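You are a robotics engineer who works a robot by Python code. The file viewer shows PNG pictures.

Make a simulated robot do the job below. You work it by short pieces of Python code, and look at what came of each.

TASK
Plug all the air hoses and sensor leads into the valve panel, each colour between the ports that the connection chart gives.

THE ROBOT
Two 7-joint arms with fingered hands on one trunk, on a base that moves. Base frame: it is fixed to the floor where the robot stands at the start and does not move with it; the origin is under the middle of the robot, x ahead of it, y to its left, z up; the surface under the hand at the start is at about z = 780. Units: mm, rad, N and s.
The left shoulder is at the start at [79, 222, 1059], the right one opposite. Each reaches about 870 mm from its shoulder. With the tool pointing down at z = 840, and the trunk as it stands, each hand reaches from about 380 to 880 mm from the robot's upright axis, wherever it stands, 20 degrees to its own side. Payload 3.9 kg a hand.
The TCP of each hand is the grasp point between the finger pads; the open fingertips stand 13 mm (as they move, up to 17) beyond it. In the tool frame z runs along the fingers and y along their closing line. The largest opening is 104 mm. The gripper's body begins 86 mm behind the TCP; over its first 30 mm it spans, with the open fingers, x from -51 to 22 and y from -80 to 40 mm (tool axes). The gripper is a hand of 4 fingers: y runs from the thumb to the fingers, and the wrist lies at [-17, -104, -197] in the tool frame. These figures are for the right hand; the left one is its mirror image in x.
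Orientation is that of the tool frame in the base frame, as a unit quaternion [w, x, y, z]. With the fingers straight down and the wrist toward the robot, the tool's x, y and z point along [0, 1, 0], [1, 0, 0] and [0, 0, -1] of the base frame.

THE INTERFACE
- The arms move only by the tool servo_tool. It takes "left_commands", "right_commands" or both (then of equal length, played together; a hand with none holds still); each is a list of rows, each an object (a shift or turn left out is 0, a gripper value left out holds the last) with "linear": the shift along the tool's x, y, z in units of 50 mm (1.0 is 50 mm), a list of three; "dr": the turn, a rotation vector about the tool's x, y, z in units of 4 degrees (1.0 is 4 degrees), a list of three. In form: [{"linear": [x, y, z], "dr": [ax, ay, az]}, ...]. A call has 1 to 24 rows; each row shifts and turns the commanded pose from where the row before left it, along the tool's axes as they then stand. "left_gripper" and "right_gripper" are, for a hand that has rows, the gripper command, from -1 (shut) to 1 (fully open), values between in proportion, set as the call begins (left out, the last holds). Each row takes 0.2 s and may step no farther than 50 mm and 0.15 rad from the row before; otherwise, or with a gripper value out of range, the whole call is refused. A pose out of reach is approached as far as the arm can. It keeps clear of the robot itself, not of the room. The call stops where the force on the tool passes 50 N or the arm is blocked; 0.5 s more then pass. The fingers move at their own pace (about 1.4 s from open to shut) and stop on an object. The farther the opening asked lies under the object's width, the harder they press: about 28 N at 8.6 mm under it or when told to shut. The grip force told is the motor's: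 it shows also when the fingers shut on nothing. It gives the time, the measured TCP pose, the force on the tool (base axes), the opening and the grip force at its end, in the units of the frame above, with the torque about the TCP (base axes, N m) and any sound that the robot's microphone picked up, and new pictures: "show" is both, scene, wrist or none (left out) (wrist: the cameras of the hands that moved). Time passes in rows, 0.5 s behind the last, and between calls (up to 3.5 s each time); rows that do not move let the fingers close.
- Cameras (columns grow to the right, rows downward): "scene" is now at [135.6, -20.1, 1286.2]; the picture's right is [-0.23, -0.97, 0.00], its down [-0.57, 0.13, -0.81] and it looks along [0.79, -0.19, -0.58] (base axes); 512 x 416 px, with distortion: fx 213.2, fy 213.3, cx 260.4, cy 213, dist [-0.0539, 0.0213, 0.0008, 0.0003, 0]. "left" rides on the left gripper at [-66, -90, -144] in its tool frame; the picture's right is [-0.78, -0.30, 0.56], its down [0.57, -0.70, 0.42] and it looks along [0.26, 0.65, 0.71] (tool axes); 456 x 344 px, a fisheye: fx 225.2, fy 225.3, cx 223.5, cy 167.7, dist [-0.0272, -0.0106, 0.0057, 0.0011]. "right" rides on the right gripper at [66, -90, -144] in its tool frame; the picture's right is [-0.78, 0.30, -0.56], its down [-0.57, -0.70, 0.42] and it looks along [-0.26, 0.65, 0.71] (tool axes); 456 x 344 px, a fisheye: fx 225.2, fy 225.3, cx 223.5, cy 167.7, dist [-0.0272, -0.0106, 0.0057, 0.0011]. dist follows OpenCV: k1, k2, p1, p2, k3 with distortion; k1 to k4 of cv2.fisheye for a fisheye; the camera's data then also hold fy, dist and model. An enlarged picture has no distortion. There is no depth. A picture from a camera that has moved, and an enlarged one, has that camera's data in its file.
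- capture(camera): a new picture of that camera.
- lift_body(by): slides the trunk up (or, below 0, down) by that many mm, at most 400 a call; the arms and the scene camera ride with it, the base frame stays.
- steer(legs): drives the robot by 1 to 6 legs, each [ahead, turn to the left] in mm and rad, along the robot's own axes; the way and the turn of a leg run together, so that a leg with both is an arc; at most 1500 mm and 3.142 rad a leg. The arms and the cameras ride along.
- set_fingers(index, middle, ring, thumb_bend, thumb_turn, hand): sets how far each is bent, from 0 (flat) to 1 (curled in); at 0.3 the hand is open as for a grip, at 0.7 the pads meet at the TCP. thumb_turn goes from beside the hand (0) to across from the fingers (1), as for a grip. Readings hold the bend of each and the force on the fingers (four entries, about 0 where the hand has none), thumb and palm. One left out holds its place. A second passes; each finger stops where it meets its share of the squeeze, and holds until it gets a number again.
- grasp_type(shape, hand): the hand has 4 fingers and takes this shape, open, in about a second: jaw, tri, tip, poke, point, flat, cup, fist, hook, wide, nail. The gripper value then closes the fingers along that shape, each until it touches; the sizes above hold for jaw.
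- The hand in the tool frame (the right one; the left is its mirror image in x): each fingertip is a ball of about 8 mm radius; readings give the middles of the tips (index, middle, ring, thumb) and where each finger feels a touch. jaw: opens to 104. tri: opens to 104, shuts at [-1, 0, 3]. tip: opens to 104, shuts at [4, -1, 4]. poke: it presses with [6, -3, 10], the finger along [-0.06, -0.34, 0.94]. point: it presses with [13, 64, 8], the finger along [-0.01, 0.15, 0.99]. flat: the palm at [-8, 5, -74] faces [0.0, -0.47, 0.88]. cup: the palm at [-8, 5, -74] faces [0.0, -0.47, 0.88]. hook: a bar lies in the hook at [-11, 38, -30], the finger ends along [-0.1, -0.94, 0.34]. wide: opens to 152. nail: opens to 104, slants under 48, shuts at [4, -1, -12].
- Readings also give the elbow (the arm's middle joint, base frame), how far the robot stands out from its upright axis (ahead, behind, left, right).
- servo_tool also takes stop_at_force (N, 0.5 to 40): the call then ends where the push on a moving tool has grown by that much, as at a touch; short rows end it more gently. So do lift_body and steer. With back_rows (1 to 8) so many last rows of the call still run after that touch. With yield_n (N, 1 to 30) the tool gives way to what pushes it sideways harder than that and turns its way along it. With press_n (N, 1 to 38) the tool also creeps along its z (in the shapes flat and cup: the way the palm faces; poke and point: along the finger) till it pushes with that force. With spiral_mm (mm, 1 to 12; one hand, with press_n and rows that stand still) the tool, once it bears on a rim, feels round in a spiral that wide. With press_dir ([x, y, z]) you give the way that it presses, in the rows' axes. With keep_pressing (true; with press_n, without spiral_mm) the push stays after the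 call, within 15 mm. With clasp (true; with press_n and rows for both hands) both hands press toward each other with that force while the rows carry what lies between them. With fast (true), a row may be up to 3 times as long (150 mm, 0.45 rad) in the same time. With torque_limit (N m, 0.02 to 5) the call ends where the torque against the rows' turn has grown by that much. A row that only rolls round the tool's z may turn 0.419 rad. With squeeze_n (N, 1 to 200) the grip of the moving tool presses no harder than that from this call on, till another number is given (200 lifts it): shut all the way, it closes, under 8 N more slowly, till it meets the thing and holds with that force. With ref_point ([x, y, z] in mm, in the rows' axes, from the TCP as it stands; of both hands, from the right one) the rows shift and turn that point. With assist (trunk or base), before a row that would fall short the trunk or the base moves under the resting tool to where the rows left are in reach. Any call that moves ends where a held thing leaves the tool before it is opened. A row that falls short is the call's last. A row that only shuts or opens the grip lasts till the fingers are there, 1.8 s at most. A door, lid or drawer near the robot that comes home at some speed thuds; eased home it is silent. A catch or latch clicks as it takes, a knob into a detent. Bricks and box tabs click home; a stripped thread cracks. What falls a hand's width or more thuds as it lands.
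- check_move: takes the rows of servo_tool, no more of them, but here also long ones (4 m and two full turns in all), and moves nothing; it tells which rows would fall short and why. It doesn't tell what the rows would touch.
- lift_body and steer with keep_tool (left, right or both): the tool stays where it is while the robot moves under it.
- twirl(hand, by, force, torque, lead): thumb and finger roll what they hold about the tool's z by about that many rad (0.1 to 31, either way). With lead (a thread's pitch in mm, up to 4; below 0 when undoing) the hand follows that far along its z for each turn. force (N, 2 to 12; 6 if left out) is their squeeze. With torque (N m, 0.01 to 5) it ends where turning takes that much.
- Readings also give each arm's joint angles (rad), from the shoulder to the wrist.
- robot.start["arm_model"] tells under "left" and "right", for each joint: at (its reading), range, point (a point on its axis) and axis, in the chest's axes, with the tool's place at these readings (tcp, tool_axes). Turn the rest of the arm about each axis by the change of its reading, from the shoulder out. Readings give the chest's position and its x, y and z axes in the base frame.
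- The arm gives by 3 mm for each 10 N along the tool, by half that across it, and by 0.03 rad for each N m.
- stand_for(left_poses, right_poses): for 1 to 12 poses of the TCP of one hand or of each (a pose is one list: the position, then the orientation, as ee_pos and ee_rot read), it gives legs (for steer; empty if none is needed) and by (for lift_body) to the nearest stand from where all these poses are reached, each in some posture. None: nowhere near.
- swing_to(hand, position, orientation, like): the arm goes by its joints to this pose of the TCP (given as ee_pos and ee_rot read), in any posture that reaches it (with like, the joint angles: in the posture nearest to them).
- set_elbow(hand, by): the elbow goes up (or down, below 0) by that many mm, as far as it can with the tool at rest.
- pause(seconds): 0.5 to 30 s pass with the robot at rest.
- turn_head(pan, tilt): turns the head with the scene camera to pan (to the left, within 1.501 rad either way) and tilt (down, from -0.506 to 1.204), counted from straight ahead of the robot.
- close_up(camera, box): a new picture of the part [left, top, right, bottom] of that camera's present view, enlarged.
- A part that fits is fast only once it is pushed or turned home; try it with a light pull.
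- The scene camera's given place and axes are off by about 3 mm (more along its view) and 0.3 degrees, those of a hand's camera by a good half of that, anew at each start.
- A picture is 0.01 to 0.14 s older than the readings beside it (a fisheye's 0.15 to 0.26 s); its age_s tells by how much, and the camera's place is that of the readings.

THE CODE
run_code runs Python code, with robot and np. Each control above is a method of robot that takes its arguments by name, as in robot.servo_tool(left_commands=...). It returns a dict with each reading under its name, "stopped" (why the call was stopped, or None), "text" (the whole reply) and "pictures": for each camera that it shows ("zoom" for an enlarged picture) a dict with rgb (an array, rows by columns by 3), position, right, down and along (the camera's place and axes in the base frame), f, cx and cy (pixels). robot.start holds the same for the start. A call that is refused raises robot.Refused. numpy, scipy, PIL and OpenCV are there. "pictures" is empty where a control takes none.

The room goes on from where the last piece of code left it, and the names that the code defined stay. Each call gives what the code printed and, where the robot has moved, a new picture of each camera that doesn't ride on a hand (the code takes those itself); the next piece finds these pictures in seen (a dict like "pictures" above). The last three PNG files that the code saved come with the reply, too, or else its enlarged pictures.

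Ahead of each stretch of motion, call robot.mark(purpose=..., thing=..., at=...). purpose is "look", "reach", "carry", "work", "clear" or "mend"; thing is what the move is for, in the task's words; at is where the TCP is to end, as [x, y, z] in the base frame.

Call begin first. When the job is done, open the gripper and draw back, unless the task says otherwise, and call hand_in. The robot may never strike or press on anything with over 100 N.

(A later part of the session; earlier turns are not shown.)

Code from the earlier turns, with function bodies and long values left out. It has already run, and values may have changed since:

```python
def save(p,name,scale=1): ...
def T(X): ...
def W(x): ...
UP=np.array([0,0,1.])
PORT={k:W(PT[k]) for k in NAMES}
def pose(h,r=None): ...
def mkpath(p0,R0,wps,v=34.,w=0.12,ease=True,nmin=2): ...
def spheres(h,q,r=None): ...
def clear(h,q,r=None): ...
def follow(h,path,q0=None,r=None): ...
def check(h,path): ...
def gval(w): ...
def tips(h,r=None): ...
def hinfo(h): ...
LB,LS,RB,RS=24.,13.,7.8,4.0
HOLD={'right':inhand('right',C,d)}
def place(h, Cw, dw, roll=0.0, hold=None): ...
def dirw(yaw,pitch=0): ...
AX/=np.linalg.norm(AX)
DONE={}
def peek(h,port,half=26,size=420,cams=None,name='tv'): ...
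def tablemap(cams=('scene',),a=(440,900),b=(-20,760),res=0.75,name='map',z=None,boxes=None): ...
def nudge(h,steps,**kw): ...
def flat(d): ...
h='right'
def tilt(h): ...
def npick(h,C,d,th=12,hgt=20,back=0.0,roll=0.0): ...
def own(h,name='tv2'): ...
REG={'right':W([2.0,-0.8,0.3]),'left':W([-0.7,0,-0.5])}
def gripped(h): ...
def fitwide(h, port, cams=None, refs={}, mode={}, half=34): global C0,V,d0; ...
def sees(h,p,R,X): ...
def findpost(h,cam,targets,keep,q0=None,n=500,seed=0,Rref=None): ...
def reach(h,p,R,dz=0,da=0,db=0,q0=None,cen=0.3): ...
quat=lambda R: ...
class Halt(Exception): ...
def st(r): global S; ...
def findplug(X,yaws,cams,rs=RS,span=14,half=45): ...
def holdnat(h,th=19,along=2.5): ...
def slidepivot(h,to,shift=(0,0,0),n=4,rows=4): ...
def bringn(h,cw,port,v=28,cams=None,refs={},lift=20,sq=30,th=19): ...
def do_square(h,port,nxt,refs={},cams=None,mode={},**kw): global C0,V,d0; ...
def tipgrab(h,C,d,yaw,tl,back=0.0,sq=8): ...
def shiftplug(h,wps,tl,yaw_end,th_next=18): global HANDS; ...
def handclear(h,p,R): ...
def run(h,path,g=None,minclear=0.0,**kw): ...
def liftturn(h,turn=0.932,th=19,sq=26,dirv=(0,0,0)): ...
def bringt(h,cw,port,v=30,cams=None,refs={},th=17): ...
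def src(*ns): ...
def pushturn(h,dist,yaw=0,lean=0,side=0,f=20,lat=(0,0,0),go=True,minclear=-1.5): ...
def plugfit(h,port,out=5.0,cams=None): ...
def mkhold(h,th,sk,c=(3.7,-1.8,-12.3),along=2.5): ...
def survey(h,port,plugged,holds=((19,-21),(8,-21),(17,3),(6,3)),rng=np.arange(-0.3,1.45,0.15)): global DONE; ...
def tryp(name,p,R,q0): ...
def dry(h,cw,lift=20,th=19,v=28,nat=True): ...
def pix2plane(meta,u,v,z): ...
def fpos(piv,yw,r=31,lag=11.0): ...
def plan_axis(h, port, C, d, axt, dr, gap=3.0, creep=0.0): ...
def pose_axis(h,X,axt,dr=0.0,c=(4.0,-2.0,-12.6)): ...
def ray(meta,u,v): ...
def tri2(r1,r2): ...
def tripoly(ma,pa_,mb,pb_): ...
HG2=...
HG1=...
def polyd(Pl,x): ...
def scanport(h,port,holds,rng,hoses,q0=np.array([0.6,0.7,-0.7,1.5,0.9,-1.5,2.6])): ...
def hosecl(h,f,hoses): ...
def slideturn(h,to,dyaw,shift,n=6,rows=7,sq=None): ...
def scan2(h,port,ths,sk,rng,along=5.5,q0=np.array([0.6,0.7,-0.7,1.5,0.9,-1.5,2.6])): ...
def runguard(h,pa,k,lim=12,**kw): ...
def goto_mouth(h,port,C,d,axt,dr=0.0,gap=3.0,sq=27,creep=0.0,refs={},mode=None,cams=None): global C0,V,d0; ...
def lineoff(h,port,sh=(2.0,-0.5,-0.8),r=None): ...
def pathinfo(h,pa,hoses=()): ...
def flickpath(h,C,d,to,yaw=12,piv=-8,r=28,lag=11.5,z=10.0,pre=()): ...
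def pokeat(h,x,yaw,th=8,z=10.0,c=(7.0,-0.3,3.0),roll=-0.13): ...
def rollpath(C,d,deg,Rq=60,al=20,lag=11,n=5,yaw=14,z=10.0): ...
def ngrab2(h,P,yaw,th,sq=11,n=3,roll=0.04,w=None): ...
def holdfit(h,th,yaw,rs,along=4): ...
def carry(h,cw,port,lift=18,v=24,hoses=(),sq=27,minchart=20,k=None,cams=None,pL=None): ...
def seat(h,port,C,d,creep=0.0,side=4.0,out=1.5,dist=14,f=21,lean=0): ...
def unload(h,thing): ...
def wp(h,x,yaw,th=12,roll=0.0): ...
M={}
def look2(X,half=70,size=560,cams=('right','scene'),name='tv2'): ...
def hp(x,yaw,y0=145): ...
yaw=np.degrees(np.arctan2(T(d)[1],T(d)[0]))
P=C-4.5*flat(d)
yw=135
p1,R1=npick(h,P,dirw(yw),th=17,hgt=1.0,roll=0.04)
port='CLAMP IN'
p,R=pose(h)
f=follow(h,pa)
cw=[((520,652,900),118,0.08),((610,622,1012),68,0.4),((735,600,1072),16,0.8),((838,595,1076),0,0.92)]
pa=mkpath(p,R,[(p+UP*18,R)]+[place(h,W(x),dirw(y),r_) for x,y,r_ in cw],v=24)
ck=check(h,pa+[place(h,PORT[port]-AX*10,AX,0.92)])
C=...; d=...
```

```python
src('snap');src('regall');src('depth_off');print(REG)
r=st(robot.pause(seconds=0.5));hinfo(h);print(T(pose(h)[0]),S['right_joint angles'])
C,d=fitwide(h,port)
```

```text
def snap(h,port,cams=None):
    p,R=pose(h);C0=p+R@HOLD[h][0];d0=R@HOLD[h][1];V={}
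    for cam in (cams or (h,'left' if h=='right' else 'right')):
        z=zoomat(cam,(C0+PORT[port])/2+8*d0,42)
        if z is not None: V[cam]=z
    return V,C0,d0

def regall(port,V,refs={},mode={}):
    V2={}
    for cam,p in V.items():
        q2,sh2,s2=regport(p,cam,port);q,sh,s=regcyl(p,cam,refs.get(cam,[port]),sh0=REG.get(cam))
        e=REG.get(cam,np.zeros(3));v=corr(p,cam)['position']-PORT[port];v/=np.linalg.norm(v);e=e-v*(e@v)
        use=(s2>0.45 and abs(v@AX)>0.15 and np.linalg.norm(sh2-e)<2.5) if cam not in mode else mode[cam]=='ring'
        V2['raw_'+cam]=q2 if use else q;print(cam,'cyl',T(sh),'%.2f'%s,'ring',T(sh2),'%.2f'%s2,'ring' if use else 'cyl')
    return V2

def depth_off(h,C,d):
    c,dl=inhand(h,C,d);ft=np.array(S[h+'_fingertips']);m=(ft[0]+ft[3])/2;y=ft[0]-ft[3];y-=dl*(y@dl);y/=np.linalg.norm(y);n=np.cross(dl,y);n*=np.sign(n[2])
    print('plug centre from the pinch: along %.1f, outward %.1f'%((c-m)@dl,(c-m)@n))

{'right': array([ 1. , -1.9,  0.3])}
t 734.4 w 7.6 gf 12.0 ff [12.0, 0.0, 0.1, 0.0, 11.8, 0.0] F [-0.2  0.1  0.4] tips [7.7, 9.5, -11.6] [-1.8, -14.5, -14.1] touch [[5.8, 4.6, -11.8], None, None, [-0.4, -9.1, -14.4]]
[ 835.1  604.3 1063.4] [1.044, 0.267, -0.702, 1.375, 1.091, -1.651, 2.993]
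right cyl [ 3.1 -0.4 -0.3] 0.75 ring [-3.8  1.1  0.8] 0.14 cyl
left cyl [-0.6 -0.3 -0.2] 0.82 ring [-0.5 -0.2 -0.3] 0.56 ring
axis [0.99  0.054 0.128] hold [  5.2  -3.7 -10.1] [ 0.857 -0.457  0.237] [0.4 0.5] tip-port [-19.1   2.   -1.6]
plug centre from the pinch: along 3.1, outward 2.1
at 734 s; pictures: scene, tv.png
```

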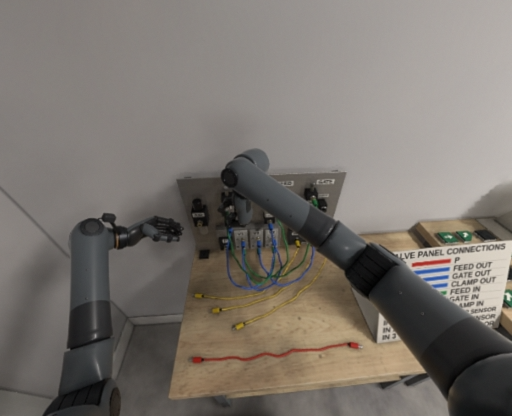

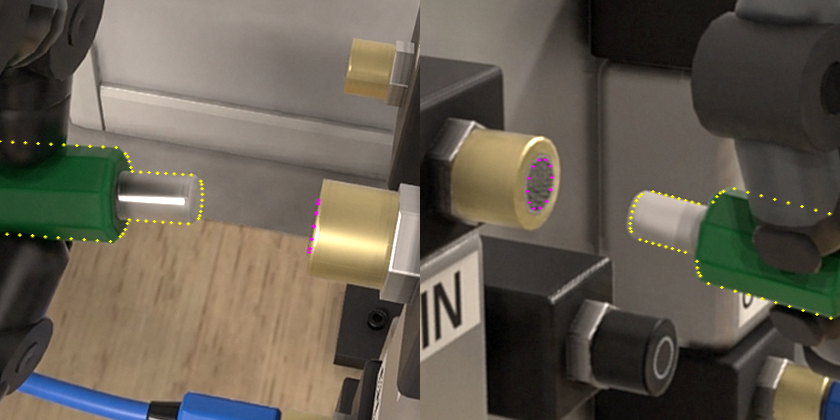

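```python
print([j['range'] for j in robot.start['arm_model']['right']['joints']] if 'joints' in robot.start['arm_model']['right'] else robot.start['arm_model']['right'])
axt=[0.87,-0.425,0.245]
nx=plan_axis(h,port,C,d,axt,0.0,gap=3);ck=check(h,[nx,(nx[0]+AX*18,nx[1])]);print(ck[:200])
if 'every' in ck: C,d=goto_mouth(h,port,C,d,axt,0.0,gap=3);print(S['right_joint angles'])
```

```text
{'at': [0.17069, 0.27943, -0.12671, 2.50856, 0.17418, -1.98671, 0.35727], 'range': [[-1.15192, 2.96706], [-0.40143, 2.56563], [-2.56563, 2.56563], [0.03491, 2.51327], [-2.86234, 2.86234], [-2.00713, 2.00713], [-3.00197, 3.00197]], 'point': [[69.9, -153.5, 0.1], [73.3, -223.0, 0.4], [88.1, -246.5, -81.8], [151.6, -296.4, -269.8], [226.2, -262.1, -192.0], [345.6, -245.6, 15.2], [378.7, -245.5, -28.7]], 'axis': [[0.0, -0.9553, 0.2955], [-0.9855, -0.0502, -0.1624], [0.1699, -0.2715, -0.9473], [0.128, -0.9471, 0.2944], [0.4411, 0.3202, 0.8384], [0.28, -0.9366, 0.2104], [0.6018, 0.0004, -0.7987]], 'slides': [False, False, False, False, False, False, False], 'tcp': [450.0, -228.7, -181.3], 'tool_axes': [[-0.0007, 1.0, 0.0], [1.0, 0.0007, -0.0001], [-0.0001, 0.0, -1.0]]}
every row is in reach
at home (9.6, 'CLAMP IN/8') cam [ 928.1  505.1 1217.8] chart (200, 'fore')
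t 735.7 right at [ 848.4  602.5 1069.1] err [-2.3 -1.   1.5] rot 0.007 F [ 0.1  0.2 -1. ] w 7.6 gf 12.8
t 735.7 w 7.6 gf 12.8 ff [12.4, 0.0, 0.0, 0.0, 11.8, 0.0] F [ 0.1  0.2 -1. ] tips [7.7, 9.5, -11.6] [-1.8, -14.5, -14.1] touch [[5.7, 4.9, -12.4], None, None, [0.5, -8.6, -13.5]]
right cyl [ 2.1 -0.  -0.4] 0.66 ring [3.2 3.3 1.5] 0.19 cyl
left cyl [-0.6 -0.2 -0.2] 0.73 ring [-0.5 -0.1 -0.4] 0.55 ring
axis [0.999 0.018 0.028] hold [ 5.5 -3.5 -8.5] [ 0.858 -0.456  0.239] [0.4 0.6] tip-port [-4.6  0.1  0.1]
plug centre from the pinch: along 3.7, outward 3.5
[1.131, 0.218, -0.668, 1.194, 1.159, -1.689, 2.978]
at 736 s; pictures: scene, tv.png
```

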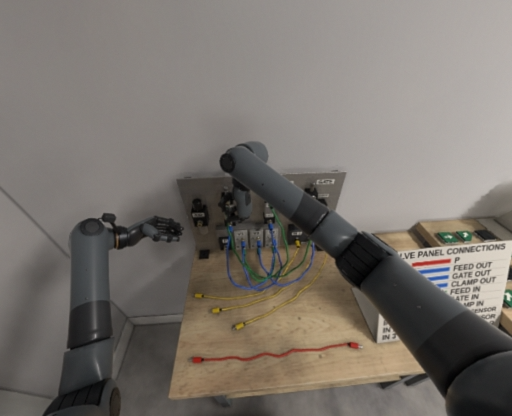

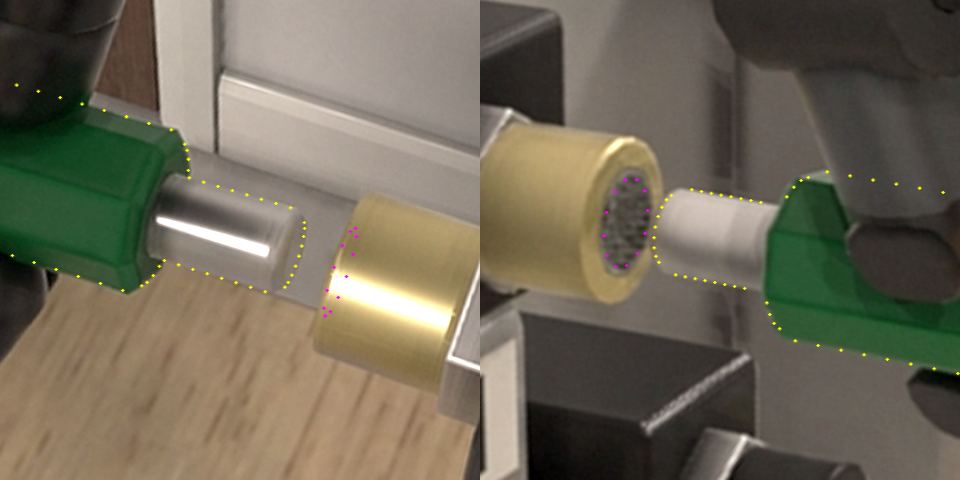

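```python
ok=seat(h,port,C,d,side=3.5,out=1,dist=14.5);print(ok,S['right_joint angles'])
```

```text
STOPPED: stopped in row 3 (right hand): the force on the tool changed by as much as was asked; the commanded pose now lies on the row's line, as far along as the tool got
moved [ 8.3  1.2 -0.5] cpt [ 861.4  580.7 1073.4] ['stopped in row 3 (right hand): the force on the tool changed']
t 737.7 w 6.3 gf 22.9 ff [20.9, 0.0, 0.0, 0.0, 19.4, 0.0] F [-1.  -0.6 -2.1] tips [7.7, 9.5, -11.6] [-2.7, -14.3, -14.2] touch [[6.6, 4.9, -11.6], None, None, [0.1, -9.6, -14.2]]
depth 3.668280451708016
[(13.6, 'CLAMP IN/8'), (13.7, 'CLAMP IN/8'), (12.1, 'box595/8'), (9.8, 'box595/8'), (7.8, 'box595/8')] ax in tool [ 0.9 -0.4  0.2]
t 739.0 right at [ 865.3  605.7 1071.4] err [-5.9 -0.9 -0. ] rot 0.006 F [-15.6  -4.7  -5.4] w 7.2 gf 27.2
[] moved [8.6 2.  2.8]
t 739.0 w 7.2 gf 27.2 ff [27.4, 0.0, 0.0, 0.0, 21.0, 0.0] F [-15.6  -4.7  -5.4] tips [8.3, 10.2, -11.8] [-3.5, -12.3, -14.9] touch [[5.3, 5.9, -12.6], None, None, [-1.1, -6.8, -13.1]]
False [0.7 5.1]
False [1.208, 0.175, -0.667, 1.028, 1.173, -1.663, 2.911]
at 739 s; pictures: scene, tv.png
```

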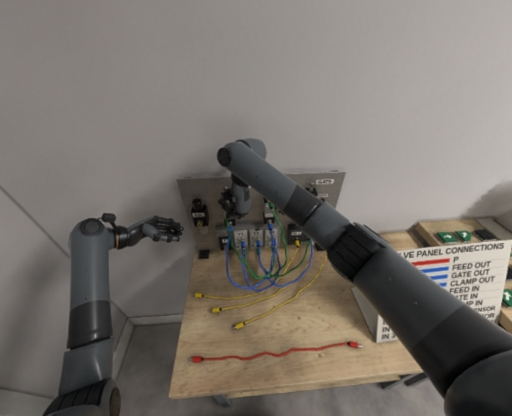

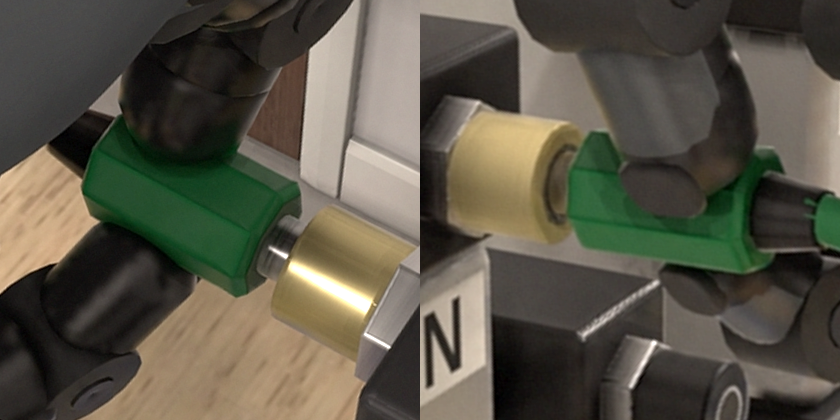

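```python
r=nudge(h,[(1,-0.6,-1.5),(1.5,-0.3,-0.6),(1.5,0,0)],stop_at_force=10);print(lineoff(h,port));peek(h,port)
```

```text
moved [ 4.6 -0.6 -0.2] cpt [ 871.6  592.2 1074.2] ['heard: snap']
t 740.0 w 7.2 gf 27.6 ff [26.4, 0.0, 0.1, 0.0, 22.1, 0.0] F [-18.   -3.   -2.7] tips [8.3, 10.2, -11.8] [-4.2, -11.4, -15.5] touch [[7.1, 6.0, -11.8], None, None, [-1.4, -7.1, -14.8]]
[-0.2  1. ]
at 740 s; pictures: scene, tv.png
```

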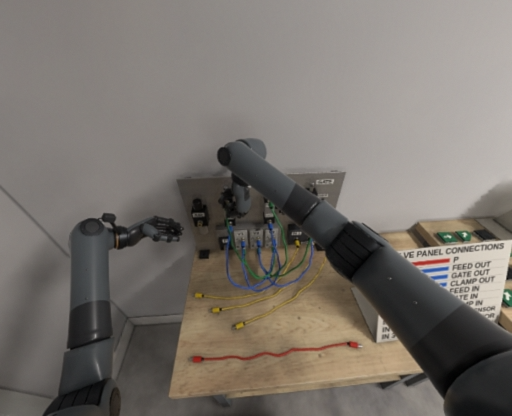

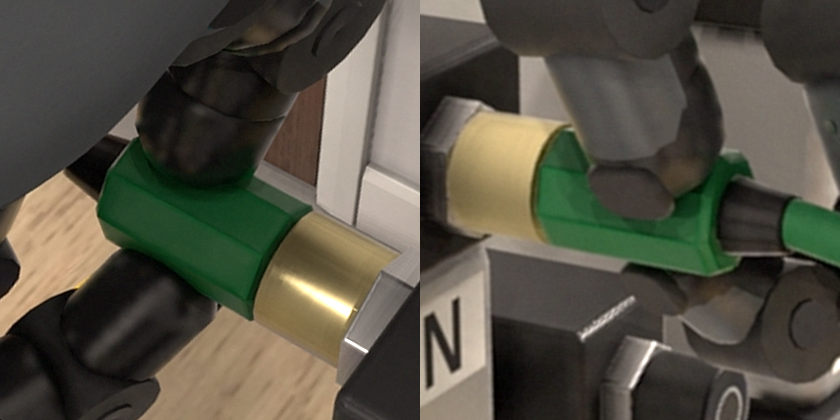

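```python
DONE['CLAMP IN']='g3'
tablemap(('scene',),a=(440,900),b=(150,780),res=0.7)
z=robot.capture(camera='left')['pictures']['left'];save(z,'lc',2)
print({k:T(v).round() for k,v in PORT.items()})
```

```text
{'AIR': array([883., 700., 994.]), 'CLAMP IN': array([ 882.,  596., 1076.]), 'CLAMP OUT': array([882., 596., 977.]), 'CLAMP SENSOR': array([ 882.,  548., 1027.]), 'FEED IN': array([ 882.,  451., 1076.]), 'FEED OUT': array([882., 451., 977.]), 'FEED SENSOR': array([ 881.,  403., 1027.]), 'GATE IN': array([ 881.,  306., 1077.]), 'GATE OUT': array([881., 306., 977.]), 'GATE SENSOR': array([ 881.,  258., 1027.]), 'P': array([882., 622., 854.]), 'V1 A': array([882., 554., 891.]), 'V1 B': array([882., 554., 845.]), 'V2 A': array([882., 494., 891.]), 'V2 B': array([882., 494., 845.]), 'V3 A': array([882., 434., 891.]), 'V3 B': array([882., 434., 845.]), 'IN 1': array([881., 341., 874.]), 'IN 2': array([881., 285., 874.]), 'IN 3': array([881., 229., 874.])}
at 740 s; pictures: map.png, lc.png
```

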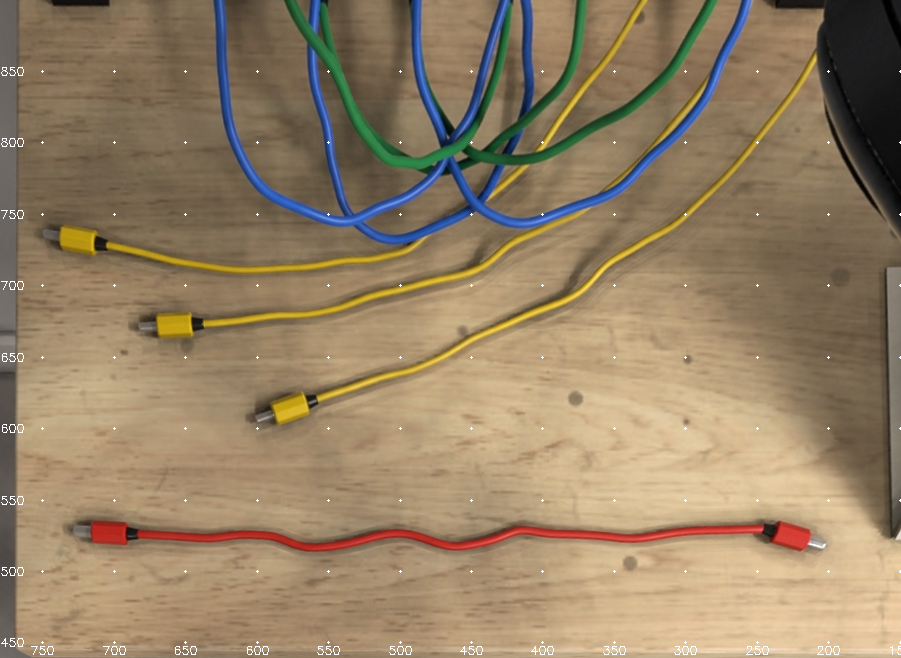

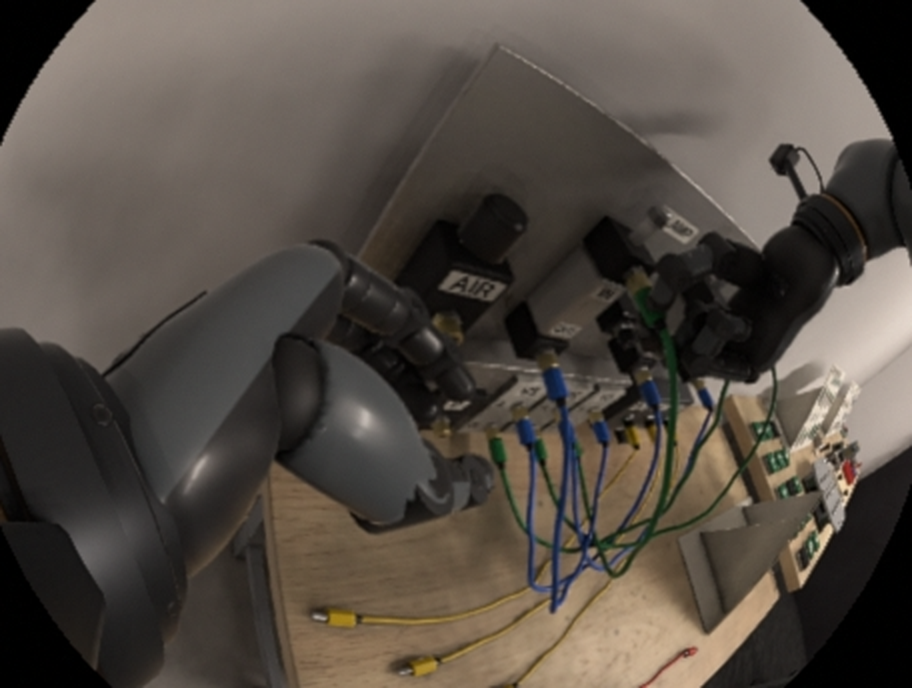

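```python
look2(W([790,500,930]),half=170,size=680,cams=('left','scene'))
```

```text
at 740 s; pictures: tv2.png
```

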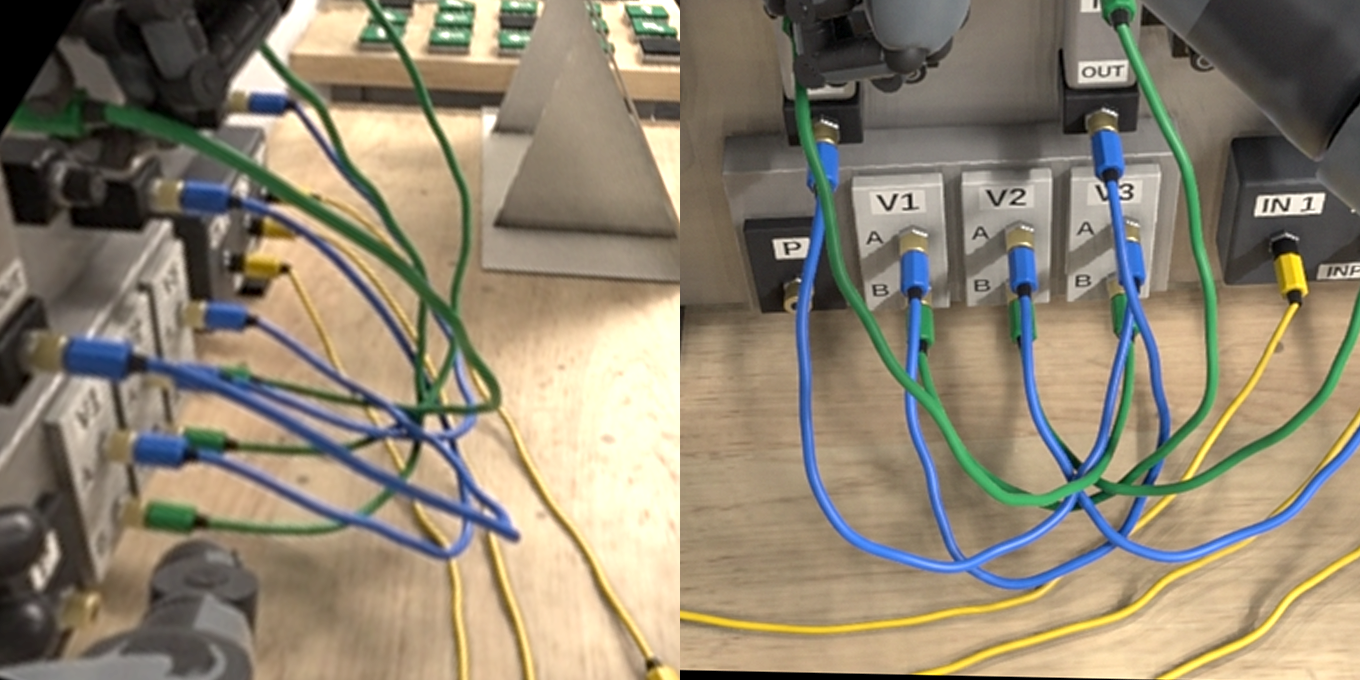

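```python
o=680
sh=lambda L:[(u-o,v) for u,v in L]
print('g3');HG3=tripoly(M['scene'],sh([(802,100),(815,170),(835,270),(880,350),(935,410),(985,480),(1040,500)]),M['left'],[(110,115),(200,145),(280,188),(370,245),(440,305),(480,365),(495,400),(460,410),(420,410)])
print('b3');HB3=tripoly(M['scene'],sh([(818,210),(803,330),(810,480),(860,545),(940,566),(1020,535),(1075,495)]),M['left'],[(140,362),(230,395),(320,445),(400,487),(480,520),(515,535),(480,490),(440,440),(380,400)])
print('b1');HB1=tripoly(M['scene'],sh([(914,310),(912,420),(940,520),(1010,584),(1080,565),(1135,520)]),M['left'],[(200,455),(280,490),(360,525),(445,552),(467,520),(460,460),(430,390)])
print('g1');HG1b=tripoly(M['scene'],sh([(1125,40),(1160,120),(1195,210),(1212,330),(1200,415),(1140,475)]),M['left'],[(262,45),(310,100),(345,170),(385,220),(420,270),(422,350),(415,440),(380,500),(340,525)])
```

```text
g3
[ 821.  594. 1068.] 0.2; [ 795.  589. 1051.] 0.6; [ 759.  583. 1024.] 0.1; [738. 565. 994.] 0.4; [727. 543. 962.] 0.6; [718. 521. 915.] 0.0; [712. 495. 903.] 0.0; 
b3
[843. 597. 975.] 0.6; [783. 605. 954.] 0.3; [713. 603. 929.] 0.2; [700. 582. 892.] 1.1; [705. 545. 858.] 0.0; [722. 504. 855.] 0.2; [745. 474. 854.] 0.1; 
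b1
[845. 554. 890.] 0.1; [788. 557. 868.] 0.1; [722. 544. 874.] 0.0; [727. 509. 795.] 0.6; [758. 467. 757.] 0.2; [736. 442. 839.] 0.3; 
g1
[ 840.  449. 1066.] 17.6; [ 827.  433. 1041.] 0.0; [808. 416. 999.] 0.4; [776. 407. 948.] 0.4; [755. 412. 906.] 0.2; [751. 439. 860.] 0.1;
at 740 s; pictures: none, as the robot has not moved
```

```python
HG3=np.vstack([[848,596,1076],HG3,[745,460,865]]);HB3=np.vstack([HB3])
print(HG1.round())
C,d=findplug(W([731,726,789]),(80,),('scene','left'),rs=3,span=8);yaw=np.degrees(np.arctan2(T(d)[1],T(d)[0]));Cy,dy=C,d
p,R=pose(h);p0=p-AX*9
pg,Rg=npick(h,Cy,dirw(yaw),th=16,hgt=24,back=5,roll=0.04)
vias=[wp(h,(775,565,1105),3,15,0.85),wp(h,(655,610,1030),42,15,0.4),wp(h,(680,705,880),76,15,0.08)]
pa=mkpath(p0,R,[(p0+W([-26,-11,8]),R)]+vias+[(pg,Rg)])
f=follow(h,pa);print(pathinfo(h,pa,(HG3,HB3)),hosecl(h,f,(HG3,HB3)),check(h,pa)[:200])
for th,sk in ((16,-20),(20,-20),(16,-27)):
    H0=HOLD[h];mkhold(h,th,sk,along=5,c=(4,-2,-12))
    for ro in np.arange(0.3,1.15,0.1):
        p_,R_=place(h,PORT['CLAMP SENSOR']-AX*13,AX,ro);c=handclear(h,p_,R_);qq,e,lim=reach(h,p_,R_,q0=np.array([1.0,0.3,-0.7,1.3,1.1,-1.6,2.8]),cen=0.02)
        print(th,sk,'%.2f'%ro,c,'cam',T(p_+R_@[68,-95,-150]).round(),'e%.0f'%e,'lim %.2f'%lim.min(),hosecl(h,[(qq,0)],(HG1,)),hosecl(h,[(qq,0)],(HG3,)))
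```

```text
[[ 850.  447. 1072.]
 [ 834.  436. 1046.]
 [ 813.  420. 1013.]
 [ 794.  414.  976.]
 [ 765.  411.  928.]
 [ 755.  425.  884.]]
plug [730.1 724.2 788.6] yaw 79.3 pitch 0.4 [0.7 0.8]
{'chart': 151, 'table': 24, 'panel': (63.2, 'CLAMP IN/8'), 'hose': 7, 'err': 6, 'n': 20} [7, 24, 44, 54, 60, 63, 67, 69, 70, 68, 61, 55, 49, 40, 44, 42, 44, 46, 50, 54] every row is in reach
16 -20 0.30 (-4.9, 'CLAMP IN/9') cam [ 914.  563. 1197.] e0 lim 0.11 [40] [9]
16 -20 0.40 (-0.4, 'CLAMP IN/9') cam [ 914.  546. 1198.] e0 lim 0.10 [37] [13]
16 -20 0.50 (4.7, 'CLAMP IN/9') cam [ 914.  529. 1197.] e0 lim 0.10 [35] [17]
16 -20 0.60 (10.1, 'CLAMP IN/9') cam [ 914.  512. 1194.] e0 lim 0.10 [33] [21]
16 -20 0.70 (13.8, 'CLAMP SENSOR/8') cam [ 914.  496. 1190.] e0 lim 0.12 [26] [26]
16 -20 0.80 (10.6, 'FEED IN/7') cam [ 914.  480. 1184.] e0 lim 0.14 [19] [31]
16 -20 0.90 (5.2, 'FEED IN/7') cam [ 914.  465. 1176.] e0 lim 0.16 [13] [34]
16 -20 1.00 (0.9, 'FEED IN/7') cam [ 914.  450. 1167.] e0 lim 0.19 [8] [36]
16 -20 1.10 (-1.9, 'FEED IN/7') cam [ 914.  436. 1157.] e0 lim 0.23 [4] [38]
20 -20 0.30 (-4.9, 'CLAMP IN/9') cam [ 903.  563. 1200.] e0 lim 0.05 [41] [8]
20 -20 0.40 (-0.3, 'CLAMP IN/9') cam [ 903.  545. 1200.] e0 lim 0.04 [38] [11]
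20 -20 0.50 (4.8, 'CLAMP IN/9') cam [ 903.  528. 1199.] e0 lim 0.04 [37] [15]
20 -20 0.60 (10.2, 'CLAMP IN/9') cam [ 903.  511. 1197.] e0 lim 0.04 [35] [20]
20 -20 0.70 (14.3, 'CLAMP SENSOR/8') cam [ 903.  494. 1192.] e0 lim 0.05 [29] [25]
20 -20 0.80 (14.3, 'CLAMP SENSOR/8') cam [ 903.  478. 1186.] e0 lim 0.07 [23] [30]
20 -20 0.90 (9.8, 'FEED IN/7') cam [ 903.  462. 1178.] e0 lim 0.10 [17] [34]
20 -20 1.00 (6.1, 'FEED IN/7') cam [ 903.  447. 1169.] e0 lim 0.13 [13] [36]
20 -20 1.10 (3.6, 'FEED IN/7') cam [ 903.  434. 1158.] e0 lim 0.16 [9] [37]
16 -27 0.30 (-2.7, 'CLAMP IN/9') cam [ 921.  552. 1195.] e0 lim 0.06 [41] [15]
16 -27 0.40 (2.0, 'CLAMP IN/9') cam [ 921.  535. 1195.] e0 lim 0.05 [39] [18]
16 -27 0.50 (7.2, 'CLAMP IN/9') cam [ 921.  518. 1193.] e0 lim 0.04 [37] [22]
16 -27 0.60 (11.6, 'CLAMP SENSOR/8') cam [ 921.  502. 1189.] e0 lim 0.05 [34] [26]
16 -27 0.70 (11.6, 'CLAMP SENSOR/8') cam [ 921.  486. 1184.] e0 lim 0.06 [27] [30]
16 -27 0.80 (11.2, 'FEED IN/7') cam [ 921.  470. 1177.] e0 lim 0.08 [20] [34]
16 -27 0.90 (5.5, 'FEED IN/7') cam [ 921.  456. 1168.] e0 lim 0.11 [14] [35]
16 -27 1.00 (0.8, 'FEED IN/7') cam [ 921.  442. 1158.] e0 lim 0.14 [8] [36]
16 -27 1.10 (-2.5, 'FEED IN/7') cam [ 921.  429. 1147.] e0 lim 0.18 [4] [37]
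at 740 s; pictures: scene, tv.png
```

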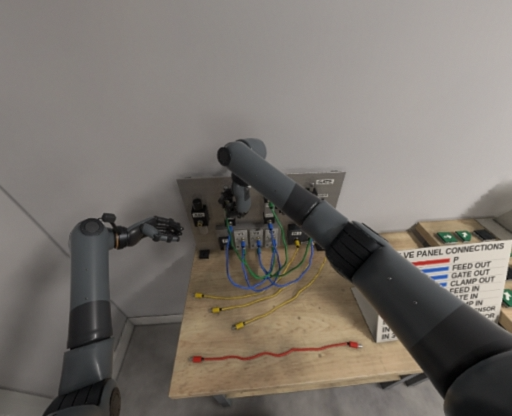

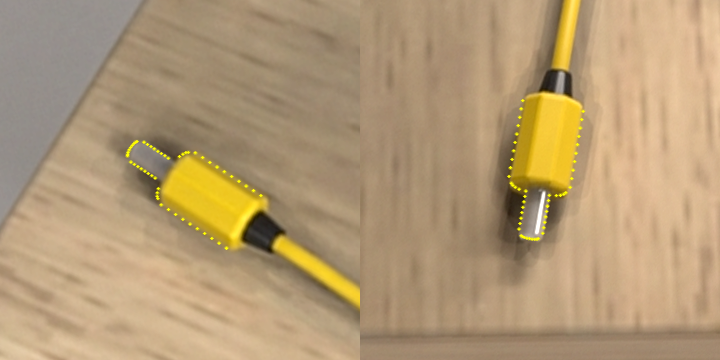

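```python
def armgap(h,pa):
    o='left' if h=='right' else 'right';so=spheres(o,np.array(S[o+'_joint angles']))[0]
    return [int(min(np.linalg.norm(a[0]-b[0])-a[1]-b[1] for a in spheres(h,q)[0] for b in so)) for q,e in follow(h,pa)]
gp=armgap(h,pa);print(gp)
if min(gp)>15:
    unload(h,'green hose plug in CLAMP IN')
    p0,R=pose(h)
    robot.mark(purpose='reach',thing='free plug of the yellow lead from IN 1',at=pg.tolist())
    run(h,[(p0,R)]*2+mkpath(p0,R,[(p0+W([-26,-11,8]),R)]+vias+[(pg,Rg)]),g=gval(24),squeeze_n=11);hinfo(h)
    C,d=findplug(Cy,(yaw,),('right',),rs=3,span=8);peek(h,'CLAMP IN',cams=('left','scene'),name='tv2')
```

```text
[154, 165, 178, 175, 169, 165, 164, 163, 162, 161, 158, 136, 112, 87, 70, 69, 80, 92, 104, 105]
moved [-1.5 -0.6 -1.2] cpt [ 875.1  586.4 1077.2] []
t 740.6 w 7.1 gf 27.2 ff [25.8, 0.0, 0.0, 0.1, 26.7, 0.0] F [-2.9 -0.8  0.6] tips [8.1, 8.3, -12.2] [-2.8, -12.5, -15.0] touch [[6.3, 4.8, -12.8], None, None, [-1.3, -8.1, -13.8]]
t 746.2 right at [727.7 718.2 796.1] err [-0.5 -0.4 -2.4] rot 0.008 F [ 0.1 -0.   0. ] w 24.7 gf 0.0
t 746.2 w 24.7 gf 0.0 ff [0.0, 0.0, 0.0, 0.0, 0.1, 0.0] F [ 0.1 -0.   0. ] tips [9.7, 19.0, -11.7] [0.0, -20.9, -12.7] touch None
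plug [733.6 725.1 788.3] yaw 79.3 pitch 0.5 [0.8]
at 746 s; pictures: scene, tv.png, tv2.png
```

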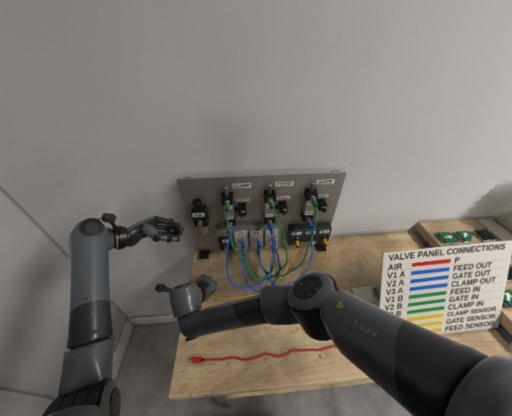

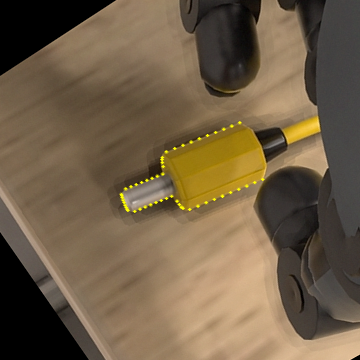

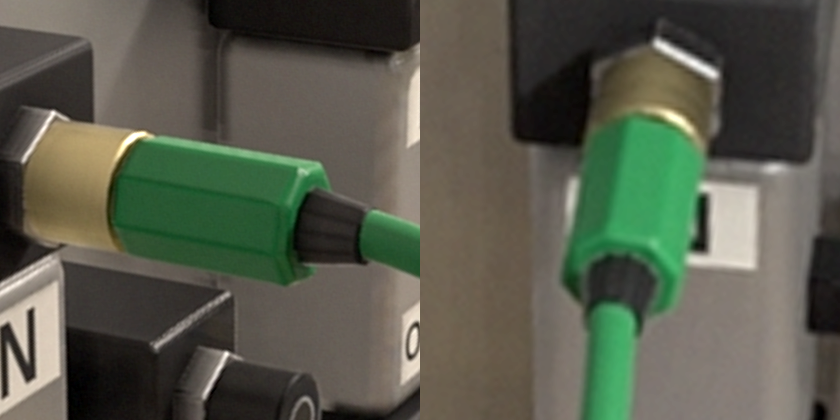

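```python
P=C-4.5*flat(d)-AX*0.8
robot.mark(purpose='reach',thing='free plug of the yellow lead from IN 1',at=npick(h,P,dirw(yaw),th=18,hgt=1)[0].tolist())
ngrab2(h,P,yaw,18)
print(gripped(h));C,d=holdfit(h,18,yaw,3.0)
port='CLAMP SENSOR';mkhold(h,17,-20,along=5,c=(4,-2,-12))
p,R=pose(h)
cw=[((680,670,835),72,0.05),((635,560,915),45,0.3),((665,505,1015),12,0.62),((770,530,1050),2,0.76),((838,548,1027),0,0.78)]
pa=mkpath(p,R,[(p+UP*18,R)]+[place(h,W(x),dirw(y),r_) for x,y,r_ in cw],v=24)
f=follow(h,pa);print(pathinfo(h,pa,(HG1,HG3,HB3)),hosecl(h,f,(HG1,HG2)),hosecl(h,f,(HG3,HB3)),armgap(h,pa),check(h,pa)[:200])
```

```text
t 747.3 right at [731.1 719.7 776.9] err [ 0.1 -0.7  1.4] rot 0.006 F [ 0.5  0.  -1.3] w 24.7 gf 0.1
t 748.0 w 24.7 gf 0.1 ff [1.4, 0.0, 0.0, 0.0, 0.9, 0.0] F [0.6 1.2 1.6] tips [9.7, 18.0, -11.8] [0.0, -20.9, -12.7] touch [[4.3, 21.2, -5.1], None, None, [-5.1, -14.3, -5.3]]
 [750.1 715.6 788.2] [711.5 726.3 789.4] [array([750.8, 711.5, 780. ]), None, None, array([715.3, 720.9, 780.3])] [740.3 717.9 773.2]
t 749.1 w 13.0 gf 8.0 ff [5.4, 0.0, 0.0, 0.0, 4.8, 0.0] F [-0.3 -1.   0.9] tips [7.7, 9.8, -12.6] [1.0, -16.6, -14.0] touch [[6.7, 5.6, -13.1], None, None, [2.8, -10.5, -13.9]]
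 [740.6 718.5 788.3] [714.3 725.5 789.8] [array([736.4, 719.5, 788.8]), None, None, array([720.5, 724. , 789.7])] [735.7 720.1 776.3]
tips apart 27.3 z [788.3 789.8]
True
plug [730.2 727.  787.5] yaw 79.3 pitch 0.1 [0.8] ['right']
[  9.4  -3.4 -10.3] [0.9, -0.32, 0.29]
plug centre from the pinch: along 5.4, outward 1.4
{'chart': 140, 'table': 13, 'panel': (21.7, 'CLAMP IN/8'), 'hose': 9, 'err': 16, 'n': 25} [209, 204, 189, 174, 163, 155, 150, 140, 131, 126, 125, 128, 129, 129, 130, 131, 128, 119, 106, 92, 77, 62, 49, 43, 39] [58, 48, 33, 21, 18, 9, 10, 18, 35, 50, 55, 60, 68, 78, 82, 82, 78, 71, 61, 52, 41, 30, 22, 21, 23] [111, 104, 109, 118, 124, 128, 135, 145, 157, 169, 182, 200, 224, 242, 245, 242, 234, 223, 214, 206, 199, 194, 185, 179, 177] every row is in reach
at 749 s; pictures: scene, tv.png
```

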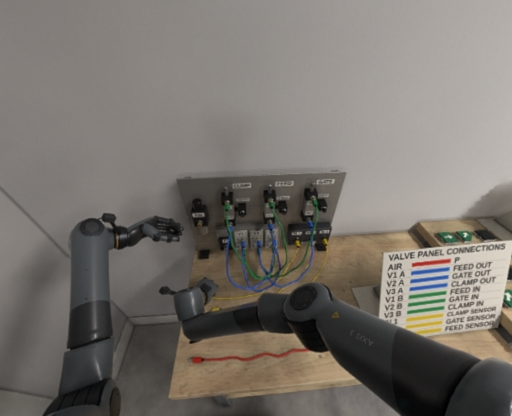

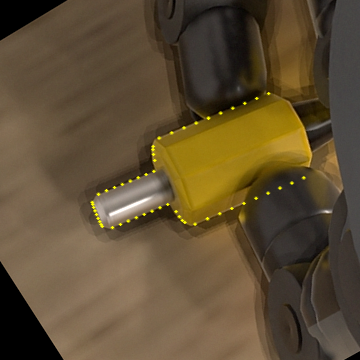

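```python
cw=[((672,695,845),74,0.05),((612,575,915),48,0.3),((645,480,1000),14,0.62),((755,515,1045),2,0.76)]
pa=mkpath(p,R,[(p+UP*18,R)]+[place(h,W(x),dirw(y),r_) for x,y,r_ in cw],v=24)
f=follow(h,pa);inf=pathinfo(h,pa,(HG1,HG2,HG3,HB3));ck=check(h,pa);print(inf,ck[:100])
if inf['hose']>15 and 'every' in ck:
    robot.mark(purpose='carry',thing='yellow plug of the IN 1 lead to CLAMP SENSOR',at=pa[-1][0].tolist())
    run(h,pa,squeeze_n=27);hinfo(h);own(h,'tv');look2(W([770,470,900]),half=190,size=640,cams=('left','scene'))
```

```text
{'chart': 140, 'table': 13, 'panel': (97.9, 'CLAMP IN/8'), 'hose': 33, 'err': 5, 'n': 23} every row is in reach
t 754.2 right at [ 751.3  520.9 1036.1] err [ 2.3 -2.4  0.7] rot 0.008 F [-0.1 -0.3  0.4] w 7.6 gf 12.4
t 754.2 w 7.6 gf 12.4 ff [15.0, 0.0, 0.0, 0.1, 14.8, 0.1] F [-0.1 -0.3  0.4] tips [8.2, 9.2, -12.2] [0.4, -15.3, -13.9] touch [[6.3, 5.5, -12.1], None, None, [2.0, -8.8, -13.0]]
at 755 s; pictures: scene, tv.png, tv2.png
```

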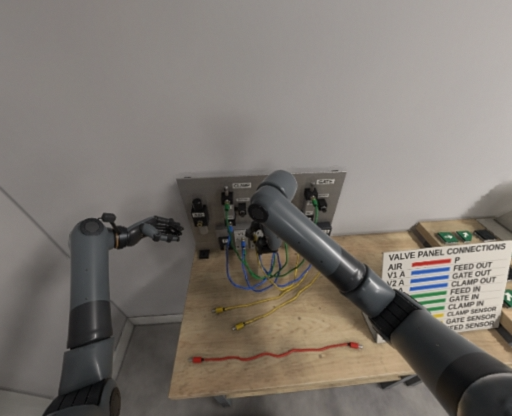

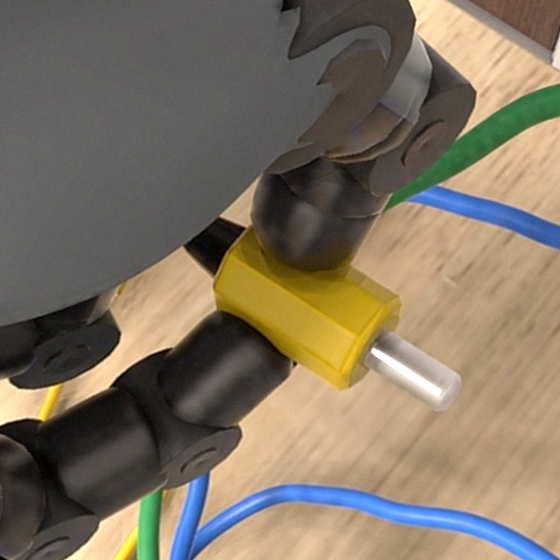

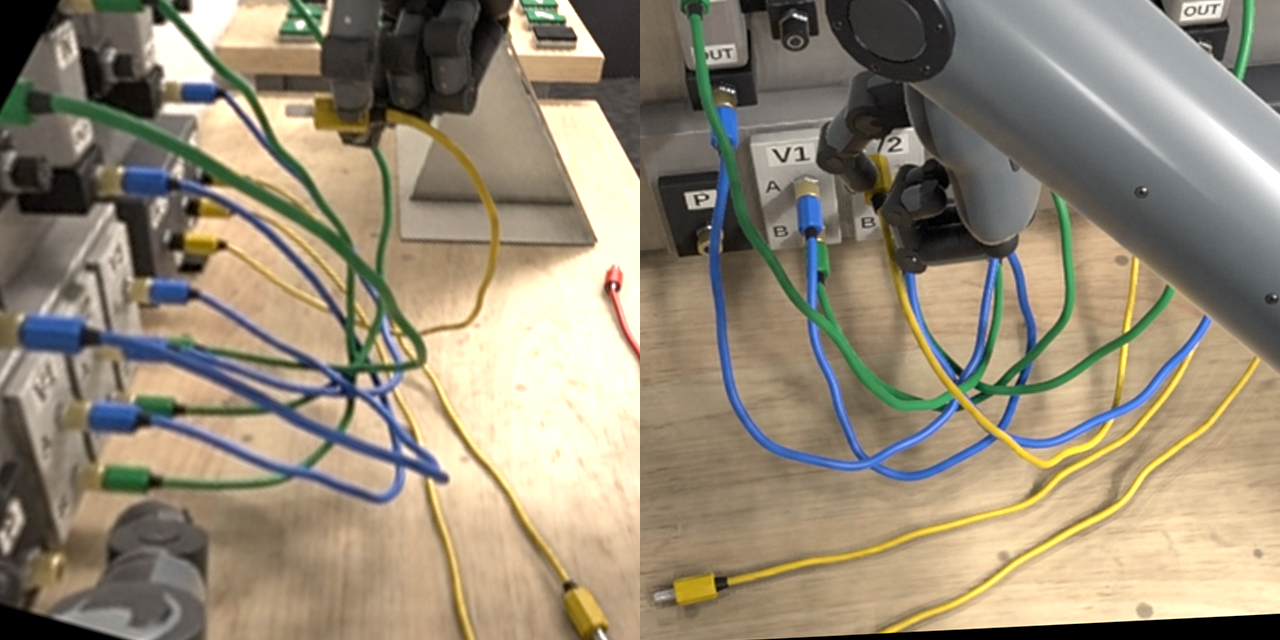

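```python
C,d=carry(h,[((800,538,1034),1,0.77),((838,548,1027),0,0.78)],port,lift=0,v=20,hoses=(HG1,HG3))
```

```text
{'chart': 151, 'table': 220, 'panel': (21.7, 'CLAMP IN/8'), 'hose': 21, 'err': 0, 'n': 7} every row is in reach
t 756.3 right at [ 830.1  557.1 1015.1] err [-2.2  0.4 -2.5] rot 0.007 F [-0.5 -0.3 -0.4] w 8.0 gf 12.0
t 756.3 w 8.0 gf 12.0 ff [12.5, 0.0, 0.1, 0.1, 12.1, 0.0] F [-0.5 -0.3 -0.4] tips [8.2, 9.2, -12.2] [0.4, -15.3, -13.9] touch [[6.2, 4.5, -12.5], None, None, [1.5, -10.7, -13.2]]
{'chart': (163, 'fore'), 'table': 218, 'panel': -16, 'elb': array([ 516.,  299., 1134.])}
right cyl [ 1.8 -0.4 -0.1] 0.92 ring [-1.4 -2.8 -1.2] 0.16 cyl
left cyl [-0. -0. -0.] 0.85 ring [ 0.1 -0.1  0.3] 0.52 cyl
axis [ 0.999 -0.031  0.028] hold [ 7.3 -4.3 -9. ] [ 0.908 -0.331  0.256] [0.5 0.6] tip-port [-21.6   1.8  -1.9]
plug centre from the pinch: along 4.2, outward 3.1
at 757 s; pictures: scene, tv.png
```

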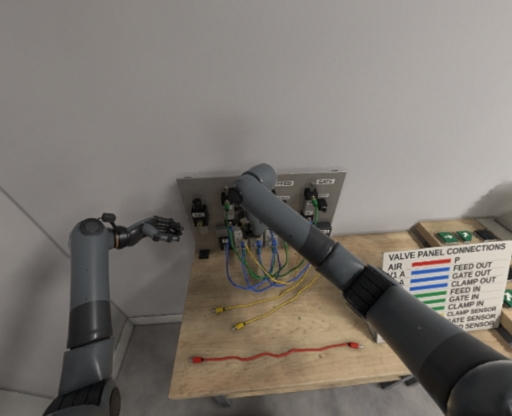

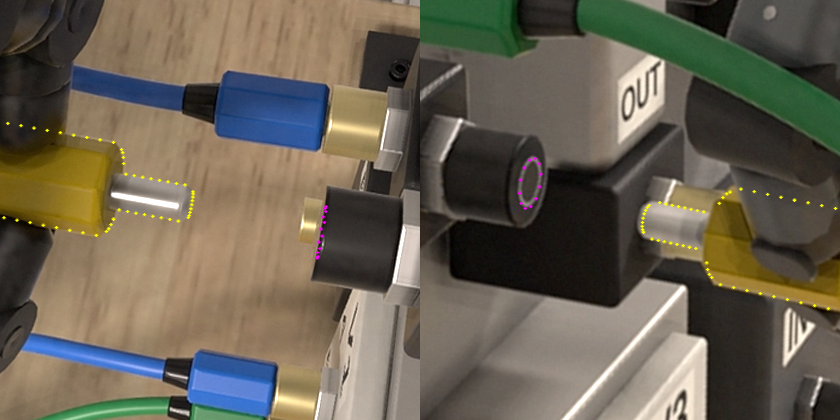

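```python
C,d=goto_mouth(h,port,C,d,[0.906,-0.335,0.257],0.0,gap=3)
```

```text
at home (8.8, 'FEED IN/7') cam [ 917.9  480.7 1184.4] chart (175, 'fore')
t 757.9 right at [ 850.4  554.1 1020.2] err [ 2.2 -0.4  2.2] rot 0.010 F [-0.7 -0.3 -0.9] w 8.0 gf 11.5
t 757.9 w 8.0 gf 11.5 ff [12.6, 0.1, 0.0, 0.0, 12.2, 0.0] F [-0.7 -0.3 -0.9] tips [8.2, 9.2, -12.2] [0.4, -15.3, -13.9] touch [[5.8, 5.6, -12.4], None, None, [1.8, -10.4, -13.1]]
right cyl [ 1.6 -0.3 -0.3] 0.96 ring [-0.7 -0.   0.1] 0.29 cyl
left cyl [-0.1 -0.2  0.3] 0.76 ring [-0.1 -0.3  0.5] 0.38 cyl
axis [ 1.    -0.018  0.001] hold [ 5.4 -2.9 -7.8] [ 0.91  -0.328  0.252] [0.6 0.6] tip-port [-2.8  0.1  0.7]
plug centre from the pinch: along 2.3, outward 4.8
at 758 s; pictures: scene, tv.png
```

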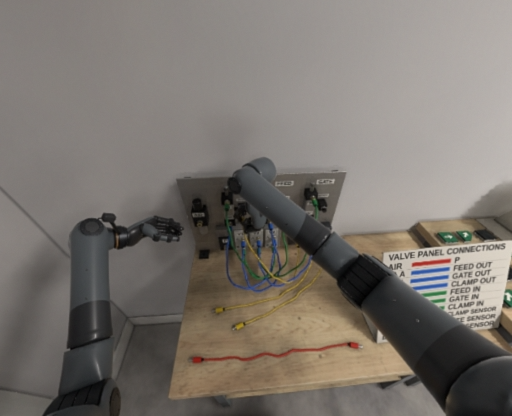

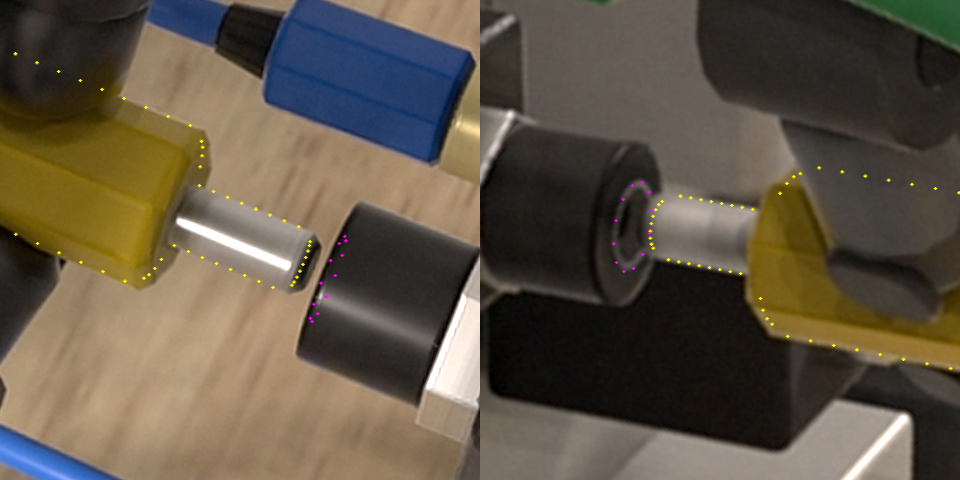

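```python
ok=seat(h,port,C,d,side=2.2,out=1,dist=15);print(ok)
```

```text
moved [ 5.8  1.1 -1. ] cpt [ 861.   528.4 1022.2] []
t 759.3 w 8.4 gf 20.2 ff [14.1, 0.1, 0.0, 0.1, 13.2, 0.1] F [-3.4 -0.7 -1. ] tips [8.2, 9.2, -12.2] [0.4, -15.3, -13.9] touch [[5.8, 5.2, -11.7], None, None, [1.5, -9.3, -13.2]]
depth 3.0122539286629895
[(13.0, 'FEED IN/7'), (12.1, 'FEED IN/7'), (11.5, 'FEED IN/7'), (10.4, 'FEED IN/7'), (9.5, 'FEED IN/7')] ax in tool [ 0.9 -0.3  0.3]
t 760.8 right at [ 866.9  554.8 1019.5] err [-4.3 -2.2 -0.7] rot 0.005 F [-12.4  -3.2  -3.1] w 7.9 gf 26.4
['heard: snap'] moved [10.7 -0.4  0.3]
t 760.8 w 7.9 gf 26.4 ff [27.1, 0.0, 0.0, 0.1, 23.4, 0.0] F [-12.4  -3.2  -3.1] tips [7.3, 9.2, -13.1] [-0.5, -13.3, -13.3] touch [[6.6, 5.1, -12.7], None, None, [1.1, -8.4, -14.5]]
True [-3.3 -0.7]
True
at 761 s; pictures: scene, tv.png
```

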